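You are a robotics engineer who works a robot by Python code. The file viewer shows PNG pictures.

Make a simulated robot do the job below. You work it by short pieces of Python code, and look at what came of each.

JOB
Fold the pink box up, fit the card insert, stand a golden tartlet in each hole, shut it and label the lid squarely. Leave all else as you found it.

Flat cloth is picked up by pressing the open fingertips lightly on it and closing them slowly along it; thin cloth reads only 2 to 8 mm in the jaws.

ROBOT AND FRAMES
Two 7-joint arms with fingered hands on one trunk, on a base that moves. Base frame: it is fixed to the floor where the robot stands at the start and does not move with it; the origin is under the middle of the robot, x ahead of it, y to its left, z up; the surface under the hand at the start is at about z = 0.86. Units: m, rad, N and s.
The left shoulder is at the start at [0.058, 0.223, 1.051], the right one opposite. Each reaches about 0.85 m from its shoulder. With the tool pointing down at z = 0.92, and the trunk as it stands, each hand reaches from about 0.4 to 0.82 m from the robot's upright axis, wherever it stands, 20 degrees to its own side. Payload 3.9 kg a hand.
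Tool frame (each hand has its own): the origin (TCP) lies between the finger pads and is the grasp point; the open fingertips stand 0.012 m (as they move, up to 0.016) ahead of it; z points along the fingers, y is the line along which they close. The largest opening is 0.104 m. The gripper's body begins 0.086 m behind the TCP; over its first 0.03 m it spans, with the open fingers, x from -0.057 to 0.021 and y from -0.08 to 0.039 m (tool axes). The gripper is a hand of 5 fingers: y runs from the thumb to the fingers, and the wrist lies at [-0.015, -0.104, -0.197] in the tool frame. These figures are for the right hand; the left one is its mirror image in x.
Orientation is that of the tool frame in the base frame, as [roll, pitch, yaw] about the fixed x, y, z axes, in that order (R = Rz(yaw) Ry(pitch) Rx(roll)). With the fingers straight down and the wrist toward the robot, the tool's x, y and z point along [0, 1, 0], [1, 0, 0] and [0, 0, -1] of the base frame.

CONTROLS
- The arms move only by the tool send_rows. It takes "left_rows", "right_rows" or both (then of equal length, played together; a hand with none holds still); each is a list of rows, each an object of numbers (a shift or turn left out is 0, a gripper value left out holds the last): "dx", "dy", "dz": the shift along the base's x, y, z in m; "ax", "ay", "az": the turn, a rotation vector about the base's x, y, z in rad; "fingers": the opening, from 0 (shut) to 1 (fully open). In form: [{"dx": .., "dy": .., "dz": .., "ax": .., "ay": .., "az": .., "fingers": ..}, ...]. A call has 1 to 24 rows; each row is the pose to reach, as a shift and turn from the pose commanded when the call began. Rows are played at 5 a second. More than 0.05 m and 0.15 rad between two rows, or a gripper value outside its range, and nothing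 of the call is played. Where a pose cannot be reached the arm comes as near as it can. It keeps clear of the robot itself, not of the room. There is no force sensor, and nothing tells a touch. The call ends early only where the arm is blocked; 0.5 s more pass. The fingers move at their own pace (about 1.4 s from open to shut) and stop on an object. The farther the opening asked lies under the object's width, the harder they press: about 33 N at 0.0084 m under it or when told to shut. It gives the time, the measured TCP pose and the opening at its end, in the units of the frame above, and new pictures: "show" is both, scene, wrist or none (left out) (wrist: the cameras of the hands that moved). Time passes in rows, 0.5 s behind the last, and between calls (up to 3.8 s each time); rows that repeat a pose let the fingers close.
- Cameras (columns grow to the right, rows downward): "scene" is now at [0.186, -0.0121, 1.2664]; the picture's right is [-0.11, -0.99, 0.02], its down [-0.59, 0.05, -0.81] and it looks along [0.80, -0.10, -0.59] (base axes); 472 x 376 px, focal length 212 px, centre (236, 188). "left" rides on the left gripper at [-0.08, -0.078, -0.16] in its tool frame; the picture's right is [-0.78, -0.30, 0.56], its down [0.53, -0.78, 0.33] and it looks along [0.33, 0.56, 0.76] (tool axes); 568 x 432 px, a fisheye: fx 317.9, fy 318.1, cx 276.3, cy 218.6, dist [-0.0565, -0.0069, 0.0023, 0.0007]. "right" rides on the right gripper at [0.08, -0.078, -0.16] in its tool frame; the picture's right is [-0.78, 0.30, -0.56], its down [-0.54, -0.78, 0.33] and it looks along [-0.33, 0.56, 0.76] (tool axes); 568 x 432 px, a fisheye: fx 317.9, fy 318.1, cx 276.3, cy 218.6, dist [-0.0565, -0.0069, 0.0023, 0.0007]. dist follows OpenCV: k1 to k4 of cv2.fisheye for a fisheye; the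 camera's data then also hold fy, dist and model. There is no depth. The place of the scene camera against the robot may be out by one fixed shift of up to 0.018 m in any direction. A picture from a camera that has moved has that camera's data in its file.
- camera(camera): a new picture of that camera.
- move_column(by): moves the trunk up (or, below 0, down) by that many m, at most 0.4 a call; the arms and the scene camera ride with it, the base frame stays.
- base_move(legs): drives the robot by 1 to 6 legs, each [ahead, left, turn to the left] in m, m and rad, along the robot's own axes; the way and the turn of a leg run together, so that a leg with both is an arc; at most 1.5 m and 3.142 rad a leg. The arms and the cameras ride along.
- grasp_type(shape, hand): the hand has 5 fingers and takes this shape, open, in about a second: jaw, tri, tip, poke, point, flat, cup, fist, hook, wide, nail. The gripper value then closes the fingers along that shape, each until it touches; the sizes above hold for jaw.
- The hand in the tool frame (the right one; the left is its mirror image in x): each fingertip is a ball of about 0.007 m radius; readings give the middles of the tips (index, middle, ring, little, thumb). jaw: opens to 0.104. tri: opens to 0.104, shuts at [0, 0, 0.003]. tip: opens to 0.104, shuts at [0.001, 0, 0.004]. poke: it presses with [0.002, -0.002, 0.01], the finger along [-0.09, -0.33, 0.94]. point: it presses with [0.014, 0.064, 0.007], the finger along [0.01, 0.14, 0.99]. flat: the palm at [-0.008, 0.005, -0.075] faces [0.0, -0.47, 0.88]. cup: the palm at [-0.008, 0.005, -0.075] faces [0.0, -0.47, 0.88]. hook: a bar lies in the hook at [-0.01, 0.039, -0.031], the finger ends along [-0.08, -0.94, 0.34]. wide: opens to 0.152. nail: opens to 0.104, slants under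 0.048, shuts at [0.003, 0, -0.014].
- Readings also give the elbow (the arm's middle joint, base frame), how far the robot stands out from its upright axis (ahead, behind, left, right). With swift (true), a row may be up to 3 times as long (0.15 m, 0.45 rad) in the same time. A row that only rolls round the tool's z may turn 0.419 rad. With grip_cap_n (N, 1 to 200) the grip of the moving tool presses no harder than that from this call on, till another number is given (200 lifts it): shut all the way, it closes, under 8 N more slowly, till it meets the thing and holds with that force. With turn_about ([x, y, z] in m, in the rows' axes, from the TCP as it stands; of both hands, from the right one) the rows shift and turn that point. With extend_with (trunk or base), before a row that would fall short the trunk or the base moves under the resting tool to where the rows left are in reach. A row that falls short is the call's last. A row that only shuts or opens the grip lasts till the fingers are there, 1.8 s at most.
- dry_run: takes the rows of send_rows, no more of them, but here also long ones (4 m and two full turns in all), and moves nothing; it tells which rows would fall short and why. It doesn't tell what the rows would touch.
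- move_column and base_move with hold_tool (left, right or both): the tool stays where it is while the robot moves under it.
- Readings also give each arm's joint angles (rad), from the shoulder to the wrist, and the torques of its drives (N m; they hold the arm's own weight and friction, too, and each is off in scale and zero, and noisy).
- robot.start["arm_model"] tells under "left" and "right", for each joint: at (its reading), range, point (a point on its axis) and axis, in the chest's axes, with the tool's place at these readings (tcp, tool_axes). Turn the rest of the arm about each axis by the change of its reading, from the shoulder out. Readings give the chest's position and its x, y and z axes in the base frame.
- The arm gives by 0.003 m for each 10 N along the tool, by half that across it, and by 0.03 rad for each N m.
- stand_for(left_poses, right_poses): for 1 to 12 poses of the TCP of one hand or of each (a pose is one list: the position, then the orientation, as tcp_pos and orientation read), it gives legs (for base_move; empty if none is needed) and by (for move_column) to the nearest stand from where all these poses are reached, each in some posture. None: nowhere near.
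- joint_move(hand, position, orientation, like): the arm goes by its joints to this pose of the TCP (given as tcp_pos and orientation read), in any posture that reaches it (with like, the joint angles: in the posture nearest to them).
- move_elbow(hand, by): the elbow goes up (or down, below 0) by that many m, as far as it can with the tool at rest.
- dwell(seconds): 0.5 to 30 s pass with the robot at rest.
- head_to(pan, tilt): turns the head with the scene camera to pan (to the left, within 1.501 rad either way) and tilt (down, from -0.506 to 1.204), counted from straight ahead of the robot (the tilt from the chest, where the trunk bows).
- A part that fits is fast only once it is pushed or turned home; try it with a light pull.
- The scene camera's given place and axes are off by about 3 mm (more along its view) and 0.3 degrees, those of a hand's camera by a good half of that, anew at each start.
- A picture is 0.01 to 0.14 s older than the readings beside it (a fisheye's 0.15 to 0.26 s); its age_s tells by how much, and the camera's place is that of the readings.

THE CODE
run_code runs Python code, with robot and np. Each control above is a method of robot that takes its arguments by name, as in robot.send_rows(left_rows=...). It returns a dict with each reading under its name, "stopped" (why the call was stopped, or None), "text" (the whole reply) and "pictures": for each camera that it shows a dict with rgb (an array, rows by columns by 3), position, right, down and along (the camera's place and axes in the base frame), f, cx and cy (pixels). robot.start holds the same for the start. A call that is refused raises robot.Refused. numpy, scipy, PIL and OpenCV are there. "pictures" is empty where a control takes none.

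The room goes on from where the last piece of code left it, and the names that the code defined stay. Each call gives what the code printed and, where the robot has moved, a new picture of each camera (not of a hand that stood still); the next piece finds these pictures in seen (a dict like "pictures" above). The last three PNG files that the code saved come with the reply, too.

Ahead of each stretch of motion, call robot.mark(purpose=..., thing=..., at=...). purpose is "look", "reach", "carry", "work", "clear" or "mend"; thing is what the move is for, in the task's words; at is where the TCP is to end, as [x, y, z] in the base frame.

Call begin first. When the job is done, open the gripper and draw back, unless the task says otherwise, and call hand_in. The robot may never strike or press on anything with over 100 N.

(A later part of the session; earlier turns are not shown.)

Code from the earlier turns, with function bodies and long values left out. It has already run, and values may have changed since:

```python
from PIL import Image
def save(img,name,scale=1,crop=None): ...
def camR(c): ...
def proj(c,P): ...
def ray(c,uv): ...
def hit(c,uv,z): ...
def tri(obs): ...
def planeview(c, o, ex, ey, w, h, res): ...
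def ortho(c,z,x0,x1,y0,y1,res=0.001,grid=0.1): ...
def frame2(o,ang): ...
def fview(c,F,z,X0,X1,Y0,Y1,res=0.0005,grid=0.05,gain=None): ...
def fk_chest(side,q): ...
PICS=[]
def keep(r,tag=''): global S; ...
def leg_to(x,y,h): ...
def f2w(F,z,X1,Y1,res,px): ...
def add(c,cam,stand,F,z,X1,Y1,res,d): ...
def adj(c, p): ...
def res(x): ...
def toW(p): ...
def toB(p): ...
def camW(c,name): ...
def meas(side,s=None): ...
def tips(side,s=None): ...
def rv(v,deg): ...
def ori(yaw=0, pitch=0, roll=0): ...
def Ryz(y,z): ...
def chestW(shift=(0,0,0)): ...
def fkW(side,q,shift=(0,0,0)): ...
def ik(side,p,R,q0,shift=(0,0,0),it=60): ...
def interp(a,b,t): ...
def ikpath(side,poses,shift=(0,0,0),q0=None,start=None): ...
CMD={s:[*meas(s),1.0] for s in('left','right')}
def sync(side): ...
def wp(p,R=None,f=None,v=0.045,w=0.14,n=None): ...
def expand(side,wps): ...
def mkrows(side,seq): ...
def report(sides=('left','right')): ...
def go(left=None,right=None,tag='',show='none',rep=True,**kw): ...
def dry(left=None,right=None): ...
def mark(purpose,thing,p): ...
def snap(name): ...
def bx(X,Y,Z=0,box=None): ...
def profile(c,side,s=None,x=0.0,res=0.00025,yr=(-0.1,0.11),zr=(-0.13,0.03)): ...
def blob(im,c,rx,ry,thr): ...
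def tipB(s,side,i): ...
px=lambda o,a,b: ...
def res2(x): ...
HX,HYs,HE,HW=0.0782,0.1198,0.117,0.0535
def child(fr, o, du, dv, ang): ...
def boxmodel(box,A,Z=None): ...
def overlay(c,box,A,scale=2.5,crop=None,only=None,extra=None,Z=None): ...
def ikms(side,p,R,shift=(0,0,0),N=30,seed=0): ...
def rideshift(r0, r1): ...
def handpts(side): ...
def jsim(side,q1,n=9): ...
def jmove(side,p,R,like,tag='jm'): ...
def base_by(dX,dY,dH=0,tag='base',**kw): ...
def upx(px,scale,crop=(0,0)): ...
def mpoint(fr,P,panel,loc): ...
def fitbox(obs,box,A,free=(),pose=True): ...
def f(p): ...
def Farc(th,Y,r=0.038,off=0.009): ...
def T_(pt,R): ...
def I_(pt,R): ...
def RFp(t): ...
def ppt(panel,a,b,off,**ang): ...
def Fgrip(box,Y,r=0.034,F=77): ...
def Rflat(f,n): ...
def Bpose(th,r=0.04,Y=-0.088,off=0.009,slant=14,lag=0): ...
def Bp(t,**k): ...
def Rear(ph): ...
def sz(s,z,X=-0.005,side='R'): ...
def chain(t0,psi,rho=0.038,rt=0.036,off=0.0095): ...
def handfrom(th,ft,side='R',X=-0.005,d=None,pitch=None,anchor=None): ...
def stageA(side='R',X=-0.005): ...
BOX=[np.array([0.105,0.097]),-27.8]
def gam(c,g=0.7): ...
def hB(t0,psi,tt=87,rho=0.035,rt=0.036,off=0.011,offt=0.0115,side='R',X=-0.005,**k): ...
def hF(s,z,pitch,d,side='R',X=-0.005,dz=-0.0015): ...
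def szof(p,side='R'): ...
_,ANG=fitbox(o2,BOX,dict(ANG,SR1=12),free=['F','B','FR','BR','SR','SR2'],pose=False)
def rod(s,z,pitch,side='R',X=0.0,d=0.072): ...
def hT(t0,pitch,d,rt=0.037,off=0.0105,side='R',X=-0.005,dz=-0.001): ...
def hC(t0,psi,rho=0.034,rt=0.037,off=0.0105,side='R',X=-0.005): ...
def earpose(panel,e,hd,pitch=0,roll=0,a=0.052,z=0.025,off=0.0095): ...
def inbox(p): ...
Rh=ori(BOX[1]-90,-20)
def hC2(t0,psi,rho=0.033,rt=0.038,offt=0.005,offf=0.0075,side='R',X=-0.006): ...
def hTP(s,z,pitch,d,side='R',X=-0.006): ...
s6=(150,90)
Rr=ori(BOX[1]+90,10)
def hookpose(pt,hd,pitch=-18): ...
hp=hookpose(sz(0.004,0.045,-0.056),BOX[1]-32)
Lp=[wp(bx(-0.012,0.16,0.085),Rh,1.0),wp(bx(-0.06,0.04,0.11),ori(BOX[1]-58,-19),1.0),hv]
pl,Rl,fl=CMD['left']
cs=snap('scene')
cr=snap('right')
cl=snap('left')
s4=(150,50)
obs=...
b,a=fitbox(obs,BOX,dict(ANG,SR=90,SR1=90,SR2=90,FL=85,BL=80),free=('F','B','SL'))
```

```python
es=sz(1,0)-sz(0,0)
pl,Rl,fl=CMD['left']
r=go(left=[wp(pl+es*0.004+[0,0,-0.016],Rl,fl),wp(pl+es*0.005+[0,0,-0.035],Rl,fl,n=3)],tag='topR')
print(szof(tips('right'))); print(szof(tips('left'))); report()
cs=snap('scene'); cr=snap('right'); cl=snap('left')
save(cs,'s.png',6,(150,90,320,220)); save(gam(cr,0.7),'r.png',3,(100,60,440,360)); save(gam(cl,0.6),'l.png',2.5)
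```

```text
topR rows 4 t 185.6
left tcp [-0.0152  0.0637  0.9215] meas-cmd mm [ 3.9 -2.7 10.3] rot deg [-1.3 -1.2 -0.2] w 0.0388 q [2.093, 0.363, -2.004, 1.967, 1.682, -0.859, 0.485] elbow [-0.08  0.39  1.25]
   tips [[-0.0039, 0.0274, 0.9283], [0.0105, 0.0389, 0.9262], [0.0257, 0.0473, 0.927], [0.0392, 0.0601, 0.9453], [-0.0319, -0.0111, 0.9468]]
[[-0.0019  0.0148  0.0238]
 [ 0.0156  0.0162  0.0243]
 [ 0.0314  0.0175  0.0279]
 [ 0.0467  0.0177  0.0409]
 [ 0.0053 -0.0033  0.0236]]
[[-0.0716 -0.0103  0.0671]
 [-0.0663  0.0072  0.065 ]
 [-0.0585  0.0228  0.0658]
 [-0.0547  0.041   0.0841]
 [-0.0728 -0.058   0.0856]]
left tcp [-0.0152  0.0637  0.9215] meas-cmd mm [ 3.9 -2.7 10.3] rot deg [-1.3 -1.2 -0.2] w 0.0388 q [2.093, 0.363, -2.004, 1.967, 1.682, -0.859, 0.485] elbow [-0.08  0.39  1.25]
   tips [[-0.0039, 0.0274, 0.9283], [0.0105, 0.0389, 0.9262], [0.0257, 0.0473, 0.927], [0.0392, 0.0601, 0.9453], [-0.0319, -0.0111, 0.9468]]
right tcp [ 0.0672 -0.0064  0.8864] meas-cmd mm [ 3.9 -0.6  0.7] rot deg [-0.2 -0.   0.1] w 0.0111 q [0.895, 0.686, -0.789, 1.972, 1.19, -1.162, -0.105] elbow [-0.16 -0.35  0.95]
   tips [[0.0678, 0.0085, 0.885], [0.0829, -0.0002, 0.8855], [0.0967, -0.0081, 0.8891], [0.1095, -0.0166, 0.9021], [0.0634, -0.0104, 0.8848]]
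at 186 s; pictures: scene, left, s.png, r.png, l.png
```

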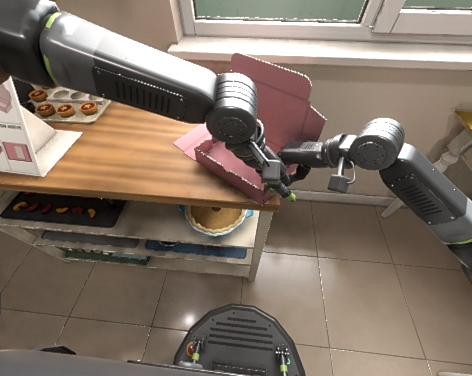

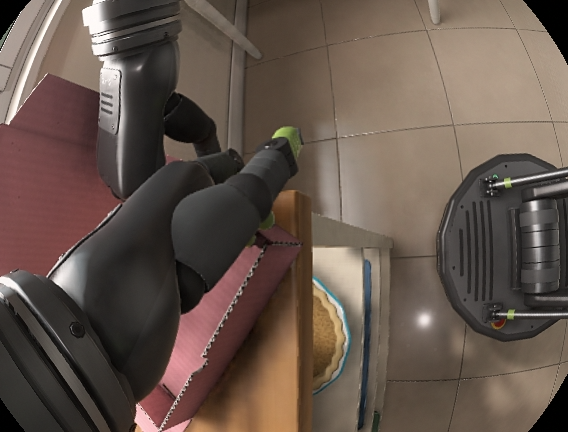

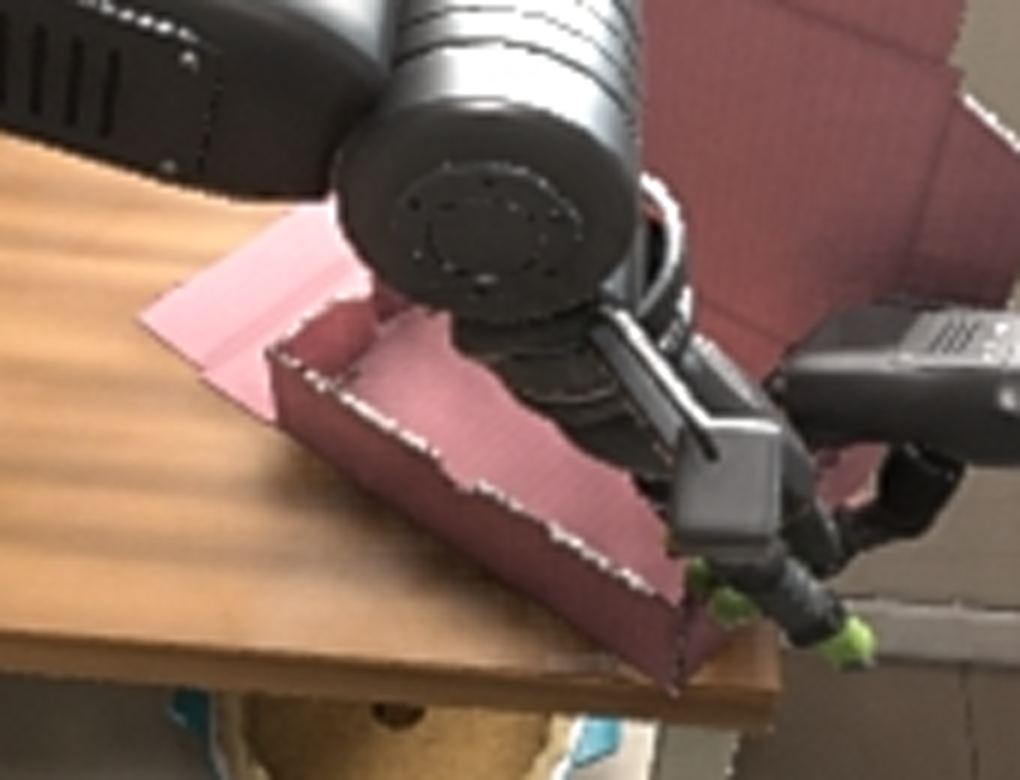

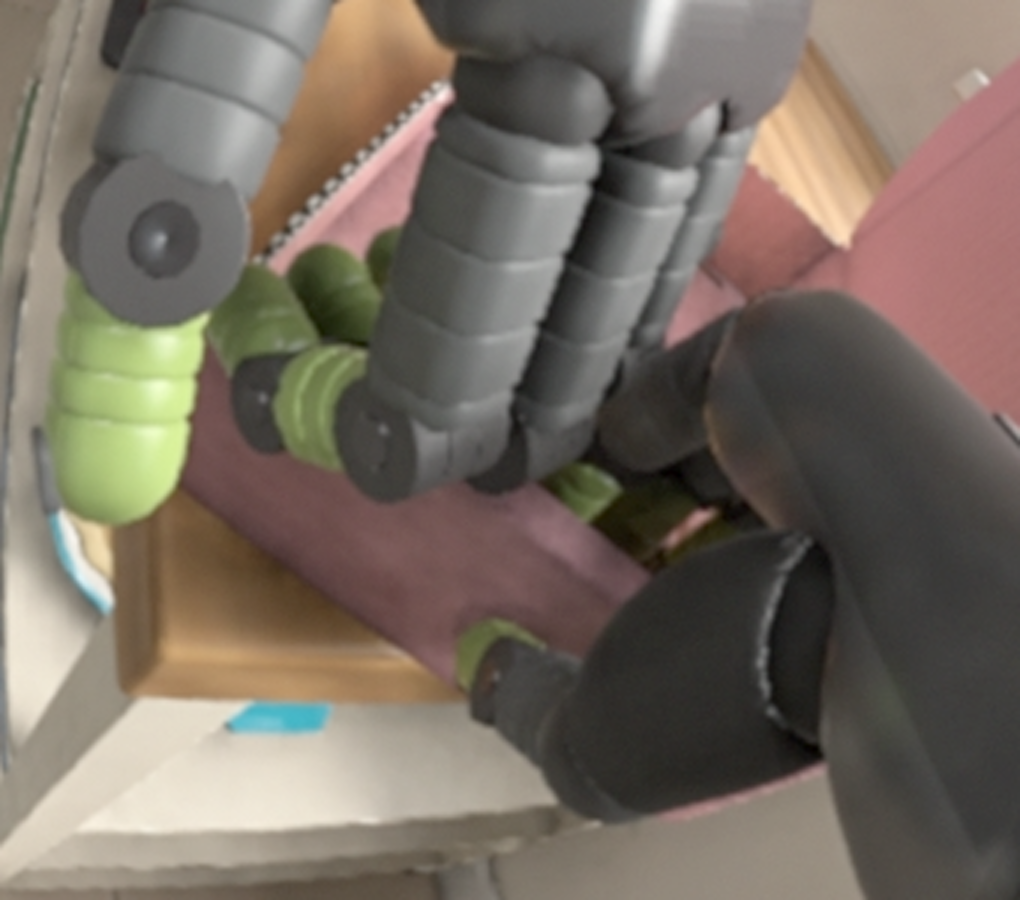

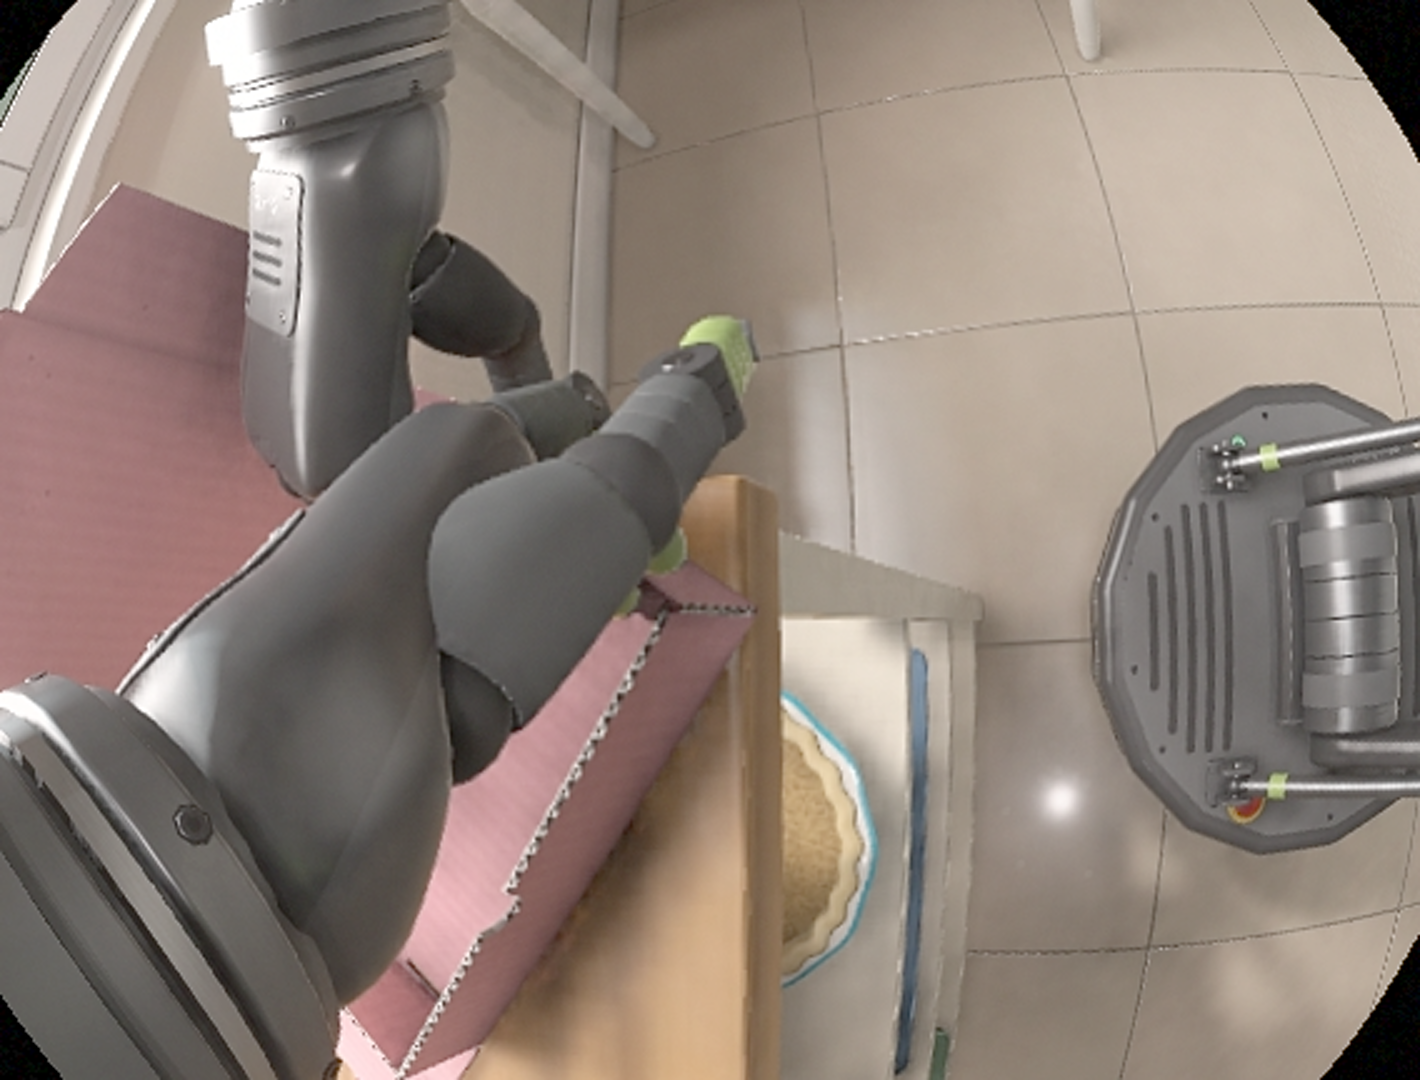

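```python
pl,Rl,fl=CMD['left']; p0,R0,f0=CMD['right']
r=go(left=[wp(pl+[0,0,-0.008],Rl,fl,n=2)],right=[wp(p0,R0,0.0,n=2)],tag='topR2',grip_cap_n=40)
print(szof(tips('right'))); print(szof(tips('left')))
r=go(left=[wp(pl+[0,0,-0.008],Rl,fl,n=2),wp(pl+[0,0,0.016],Rl,fl,n=3),wp(bx(-0.10,0.0,0.12),ori(BOX[1]-45,-5),fl)],right=[wp(p0+es*0.003,R0,0.2),wp(p0+es*0.004,R0,0.25)],tag='testR2')
print(szof(tips('right')))
cs=snap('scene'); cr=snap('right'); cl=snap('left')
save(cs,'s.png',6,(150,90,320,220)); save(gam(cr,0.7),'r.png',3,(100,60,440,360)); save(gam(cl,0.6),'l.png',2.5)
```

```text
topR2 rows 2 t 186.5
left tcp [-0.0165  0.0618  0.9181] meas-cmd mm [ 2.6 -4.5 14.9] rot deg [-2.2 -2.3 -0.1] w 0.0387 q [2.091, 0.365, -2.007, 1.979, 1.646, -0.84, 0.515] elbow [-0.08  0.39  1.25]
   tips [[-0.0052, 0.0257, 0.9257], [0.0089, 0.0373, 0.9243], [0.0244, 0.0457, 0.9247], [0.0374, 0.0588, 0.943], [-0.0334, -0.0126, 0.9443]]
right tcp [ 0.0639 -0.006   0.8871] meas-cmd mm [ 0.6 -0.2  1.4] rot deg [-0.1  0.1  0.3] w 0.0105 q [0.894, 0.686, -0.789, 1.972, 1.19, -1.162, -0.106] elbow [-0.17 -0.35  0.95]
   tips [[0.067, 0.0082, 0.8865], [0.0793, -0.0004, 0.8863], [0.0926, -0.0086, 0.8904], [0.1069, -0.0169, 0.9008], [0.0615, -0.0106, 0.8863]]
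[[-0.0023  0.0141  0.0253]
 [ 0.0127  0.014   0.0251]
 [ 0.0283  0.0147  0.0292]
 [ 0.0447  0.016   0.0396]
 [ 0.0038 -0.0046  0.0251]]
[[-0.0717 -0.0125  0.0645]
 [-0.0667  0.005   0.0631]
 [-0.0587  0.0207  0.0635]
 [-0.0554  0.0389  0.0818]
 [-0.0732 -0.0601  0.0831]]
testR2 rows 8 t 189.2
left tcp [0.0473 0.153  0.9794] meas-cmd mm [ 0.8  2.3 -1.8] rot deg [ 0.  -0.2 -0.2] w 0.0399 q [1.993, 0.733, -1.817, 1.836, 2.014, -0.967, -0.398] elbow [-0.12  0.5   1.21]
   tips [[0.0462, 0.117, 0.9934], [0.0638, 0.1174, 0.9861], [0.0807, 0.1262, 0.9914], [0.0969, 0.1376, 1.0083], [0.0068, 0.0933, 1.0157]]
right tcp [ 0.0656 -0.0032  0.8866] meas-cmd mm [ 0.  -0.7  0.9] rot deg [-0.2  0.2  0.2] w 0.0272 q [0.897, 0.679, -0.794, 1.977, 1.182, -1.166, -0.094] elbow [-0.17 -0.35  0.95]
   tips [[0.07, 0.0173, 0.8857], [0.085, 0.0088, 0.8855], [0.0994, 0.0005, 0.8901], [0.1123, -0.0059, 0.9026], [0.0556, -0.0211, 0.88]]
[[-0.005   0.0232  0.0245]
 [ 0.0121  0.0247  0.0243]
 [ 0.0287  0.0261  0.0289]
 [ 0.043   0.0281  0.0414]
 [ 0.0049 -0.0165  0.0188]]
at 189 s; pictures: scene, right, left, s.png, r.png, l.png
```

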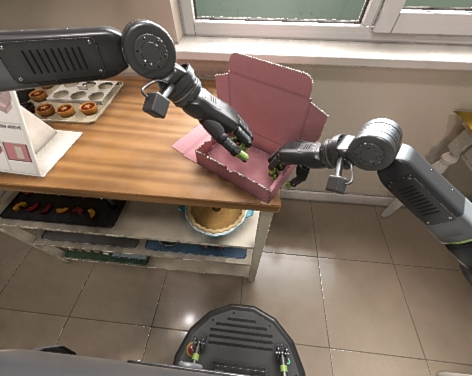

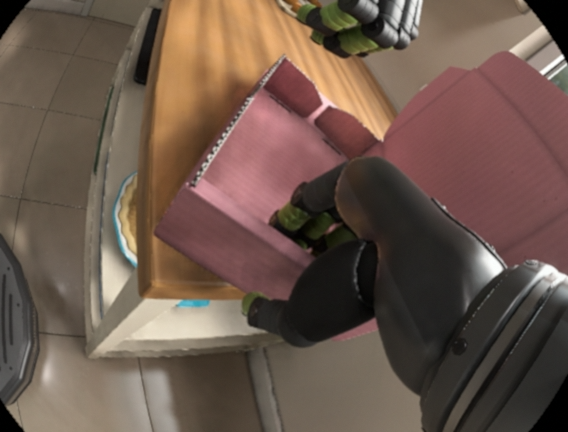

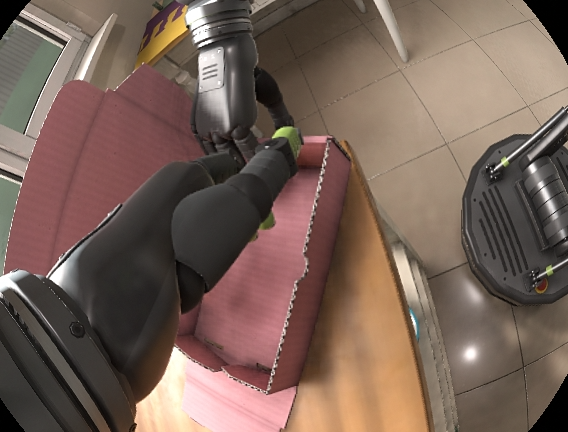

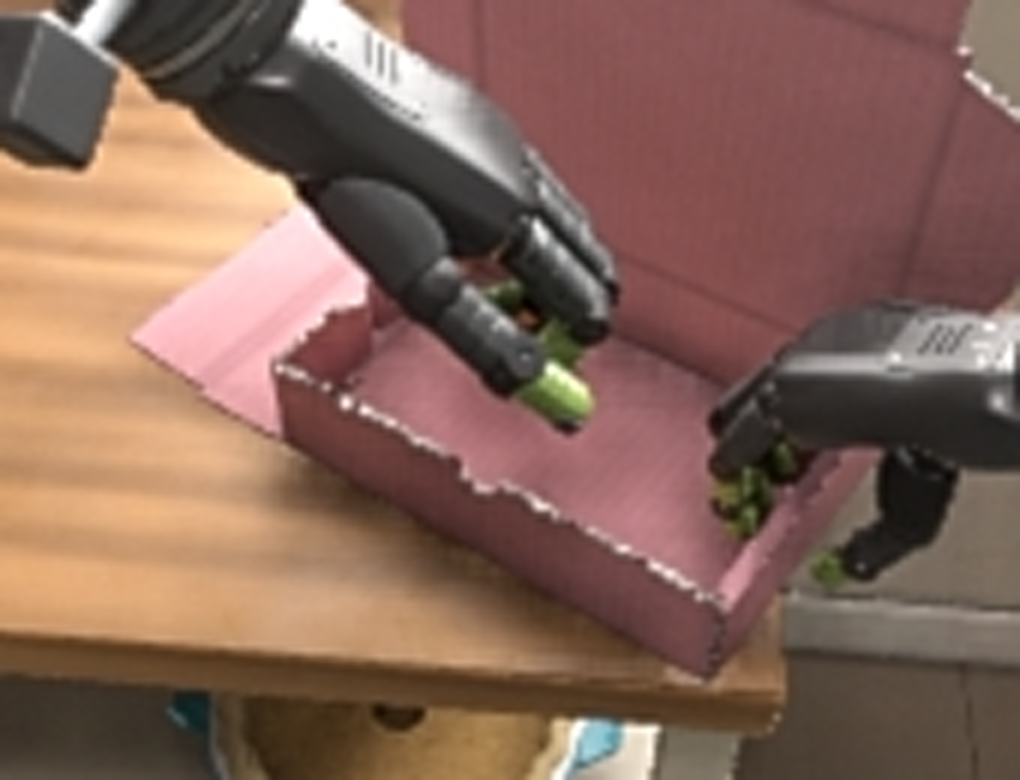

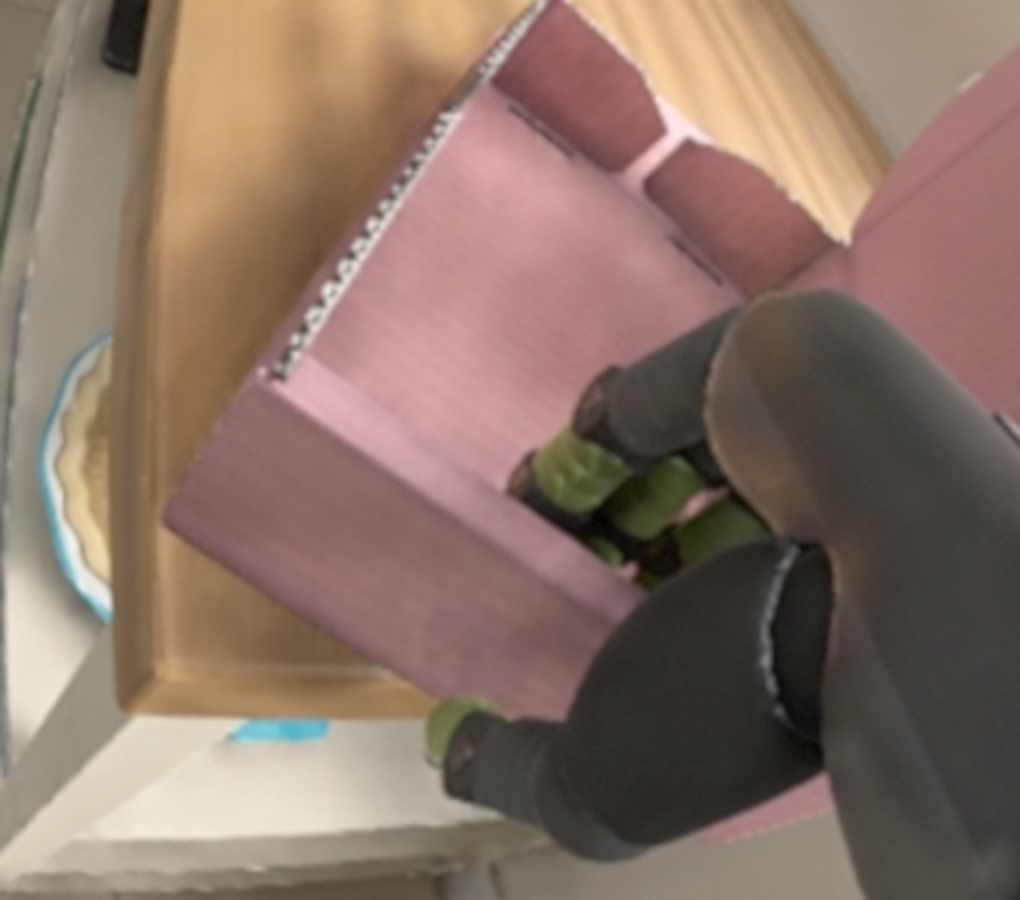

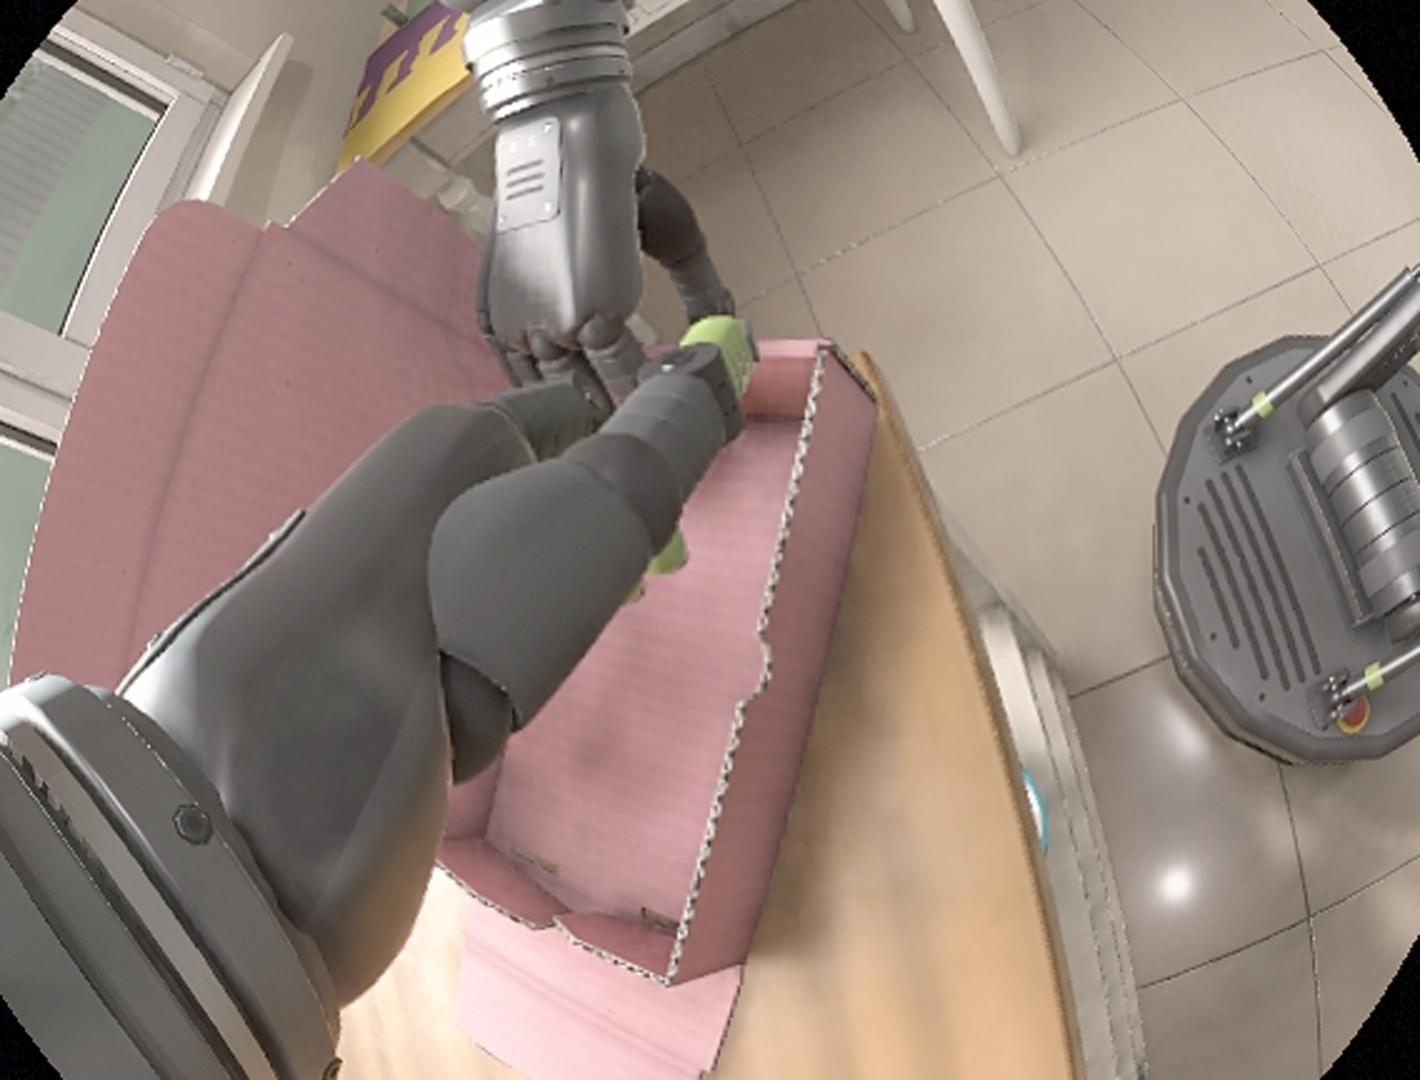

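```python
r3=(100,60)
obs=[(cl,'F',(HW,-HE),upx((823,352),2.5)),(cl,'F',(0,-HE),upx((876,403),2.5)),(cl,'F',(HW,HE),upx((670,983),2.5)),(cl,'slot0',None,upx((535,859),2.5)),(cl,'SL',(0,-0.079),upx((742,967),2.5)),
(cs,'F',(HW,HE),upx((277,366),6,s6)),(cs,'F',(HW,-HE),upx((720,605),6,s6)),(cs,'F',(0,-HE),upx((708,678),6,s6)),(cs,'SL2',1,upx((130,338),6,s6)),
(cr,'SR',(0,-0.079),upx((163,519),3,r3)),(cr,'SR',(0.0543,-0.079),upx((260,372),3,r3)),(cr,'B',(HW,HE),upx((848,243),3,r3)),(cr,'slot2',None,upx((542,132),3,r3)),(cr,'slot0',None,upx((697,260),3,r3))]
b,a=fitbox(obs,BOX,dict(ANG,SR=90,SR1=90,SR2=90,SL=0),free=('F','B','SR'))
BOX[0],BOX[1]=b[0],float(b[1]); ANG.update({k:float(v) for k,v in a.items()})
Image.fromarray(overlay(gam(cl,0.6),b,a,12,(280,120,365,190),only=['SR2','F','slot3'])).save('o.png'); Image.fromarray(overlay(gam(cr,0.7),b,a,3,(100,60,440,360),only=['SR','SR1','SR2','F'])).save('o2.png'); save(gam(cl,0.6),'l.png',12,(280,120,365,190))
print(szof(tips('right')))
```

```text
fit [array([0.1295, 0.0912]), np.float64(-30.407553332923747)] {'F': 93.8, 'B': 91.0, 'SR': 89.6} res [3.6 3.2 1.9 0.3 2.6 1.6 0.7 1.2 0.7 0.4 1.9 0.4 0.3 1. ]
[[-0.0139  0.0259  0.0245]
 [ 0.0033  0.0262  0.0243]
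 [ 0.0199  0.0263  0.0289]
 [ 0.0343  0.0273  0.0414]
 [-0.0069 -0.0144  0.0188]]
at 189 s; pictures: o.png, o2.png, l.png
```

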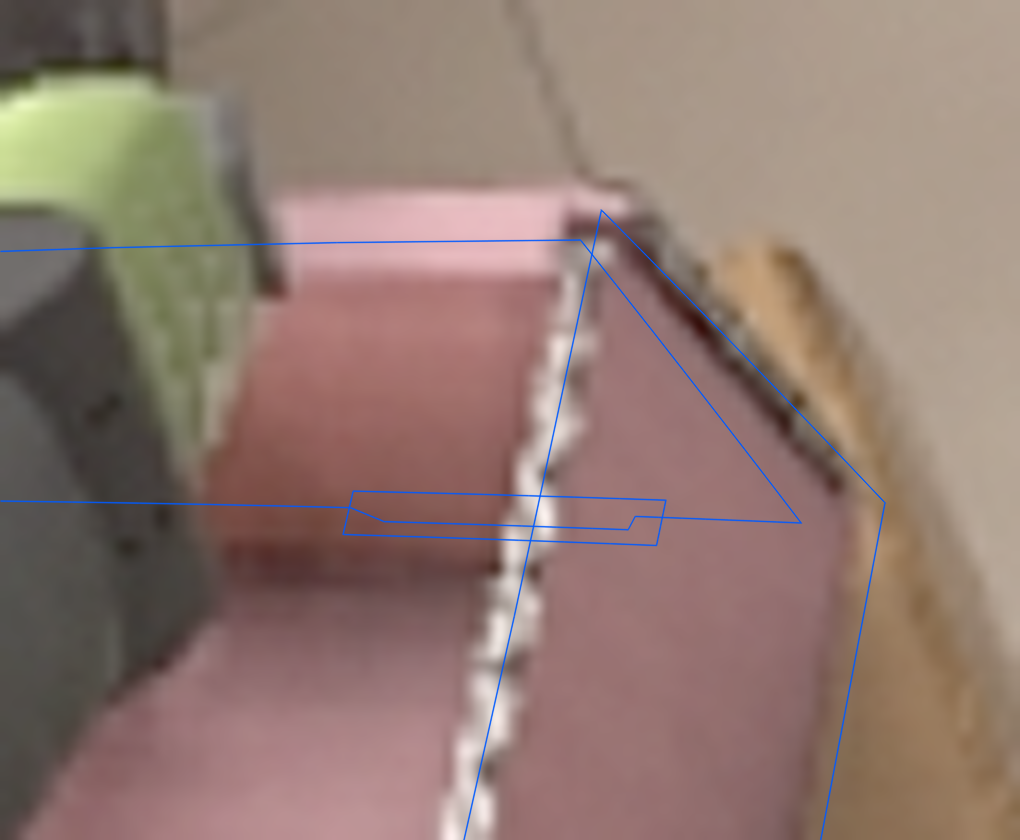

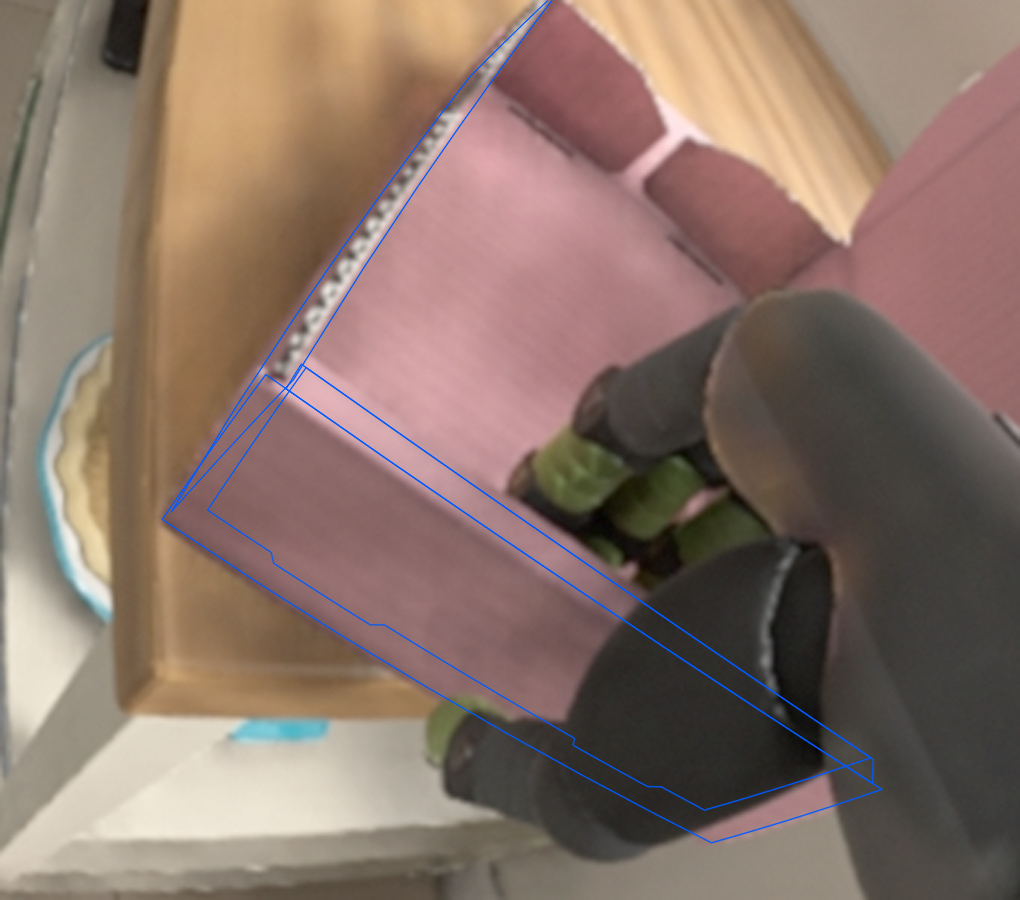

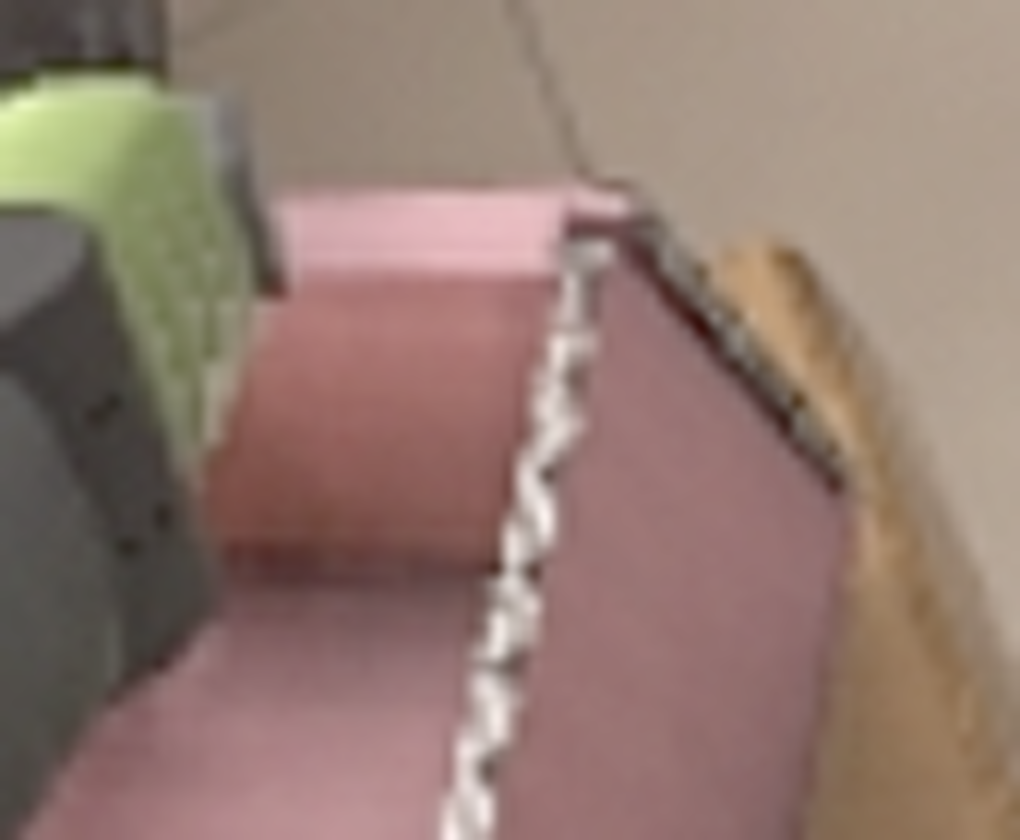

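```python
print(cs['position'])
p=[p for p in PICS if p[1]=='scene' and p[3]['t']==184.2][-1]
c1=camW(p[2],'scene')
save(c1,'s1.png',8,(0,60,130,190))
p=[p for p in PICS if p[1]=='scene' and p[3]['t']==6.2][-1]
c2=camW(p[2],'scene'); print(c2['position']); save(c2,'s2.png',2.5)
p=[p for p in PICS if p[1]=='right' and p[3]['t']==168.4][-1]
c3=camW(p[2],'right'); print(c3['position']); save(gam(c3,0.7),'s3.png',7,(120,0,280,140))
```

```text
[-0.2857  0.0824  1.3169]
[-0.3151  0.2075  1.4055]
[-0.0992 -0.1141  0.9981]
at 189 s; pictures: s1.png, s2.png, s3.png
```

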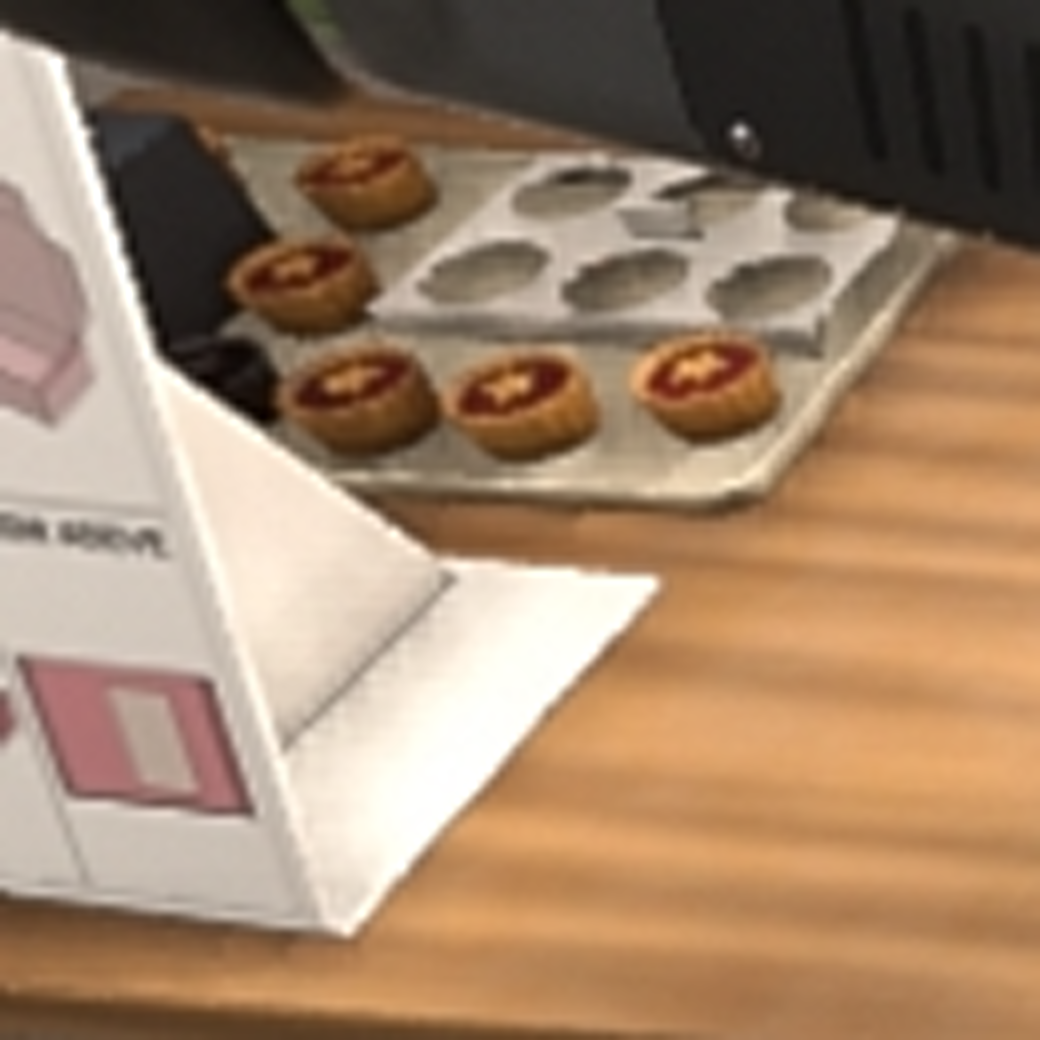

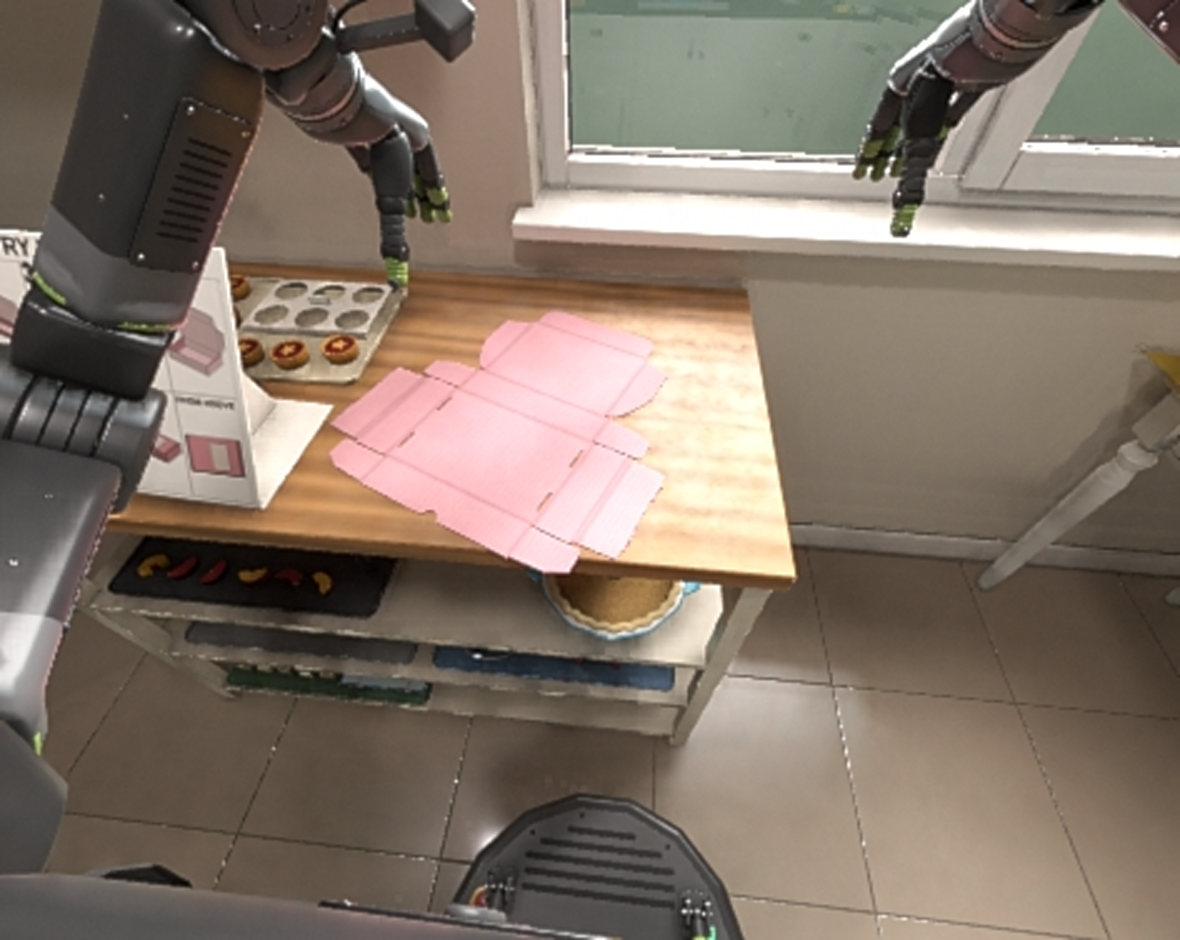

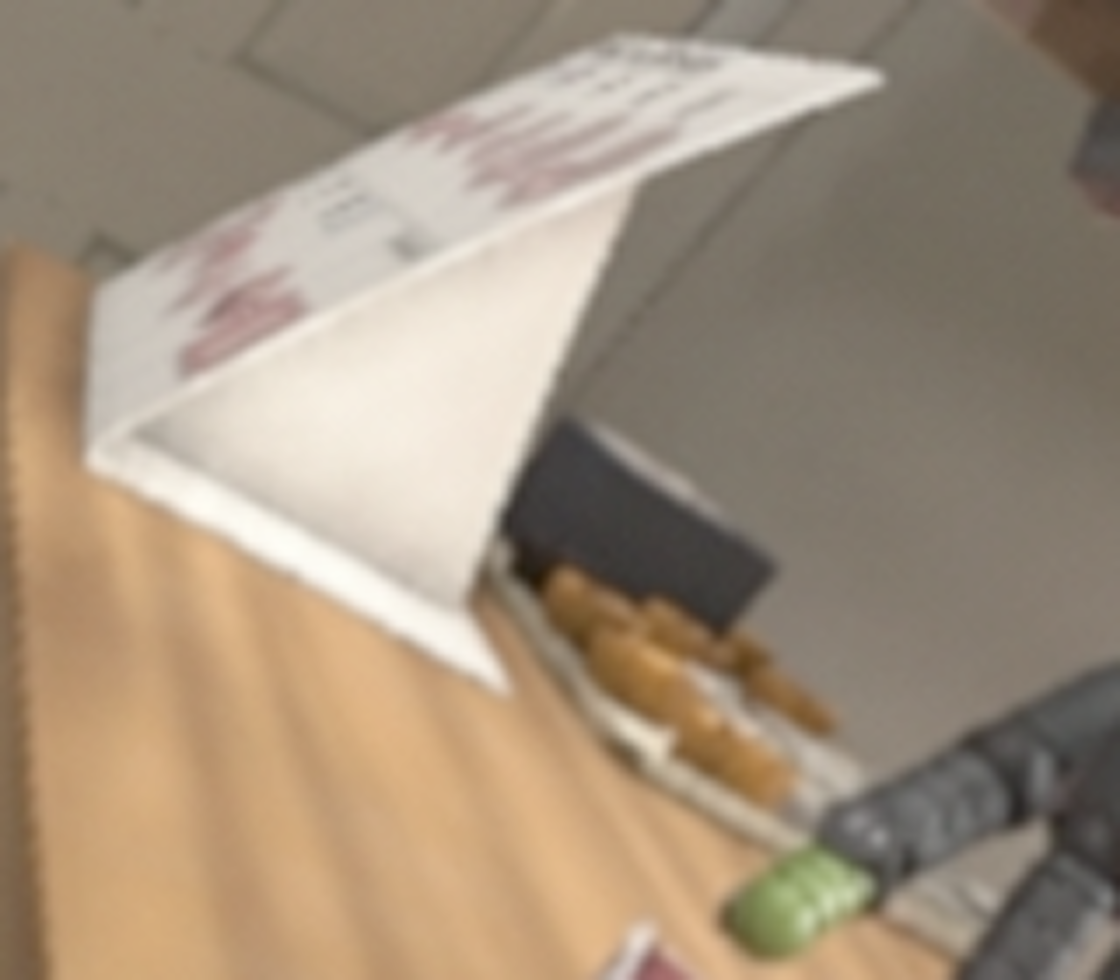

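```python
mark('reach','left side wall of the pink box',[-0.05,0.5,0.83])
r=keep(robot.grasp_type(shape='jaw',hand='left'),'jawL'); CMD['left'][2]=1.0
mark('carry','pink box',[0.16,0.205,0.887])
p0,R0,f0=CMD['right']
r=go(right=[wp(sz(0.004,0.026,0.0),R0,0.0)],tag='gripR',grip_cap_n=40)
r=base_by(0.0,0.254,tag='base3')
report()
cs=snap('scene'); save(cs,'s.png',2.5)
```

```text
gripR rows 1 t 191.0
right tcp [ 0.0717 -0.0092  0.8881] meas-cmd mm [ 0.9 -0.5  0.9] rot deg [-0.2  0.2  0.1] w 0.0128 q [0.904, 0.682, -0.787, 1.951, 1.203, -1.164, -0.122] elbow [-0.17 -0.35  0.95]
   tips [[0.0734, 0.005, 0.8857], [0.0871, -0.0036, 0.8858], [0.1013, -0.0129, 0.8893], [0.1147, -0.0195, 0.9021], [0.0652, -0.021, 0.8833]]
robot [-0.396   0.3267] -0.459383988968727
left tcp [0.0496 0.4081 0.9784] meas-cmd mm [0. 0. 0.] rot deg [0. 0. 0.] w 0.0969 q [1.993, 0.735, -1.819, 1.836, 2.014, -0.967, -0.398] elbow [-0.12  0.75  1.2 ]
   tips [[0.054, 0.3504, 0.9703], [0.0712, 0.3526, 0.9691], [0.0871, 0.3553, 0.9736], [0.1011, 0.3614, 0.9924], [0.0388, 0.466, 0.9825]]
right tcp [0.0727 0.2477 0.8881] meas-cmd mm [0. 0. 0.] rot deg [0. 0. 0.] w 0.0023 q [0.904, 0.681, -0.789, 1.951, 1.201, -1.166, -0.12] elbow [-0.16 -0.09  0.95]
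   tips [[0.0727, 0.2604, 0.8861], [0.0855, 0.2491, 0.8868], [0.0977, 0.2372, 0.8892], [0.1107, 0.2298, 0.9012], [0.0665, 0.2429, 0.8854]]
at 194 s; pictures: scene, right, left, s.png
```

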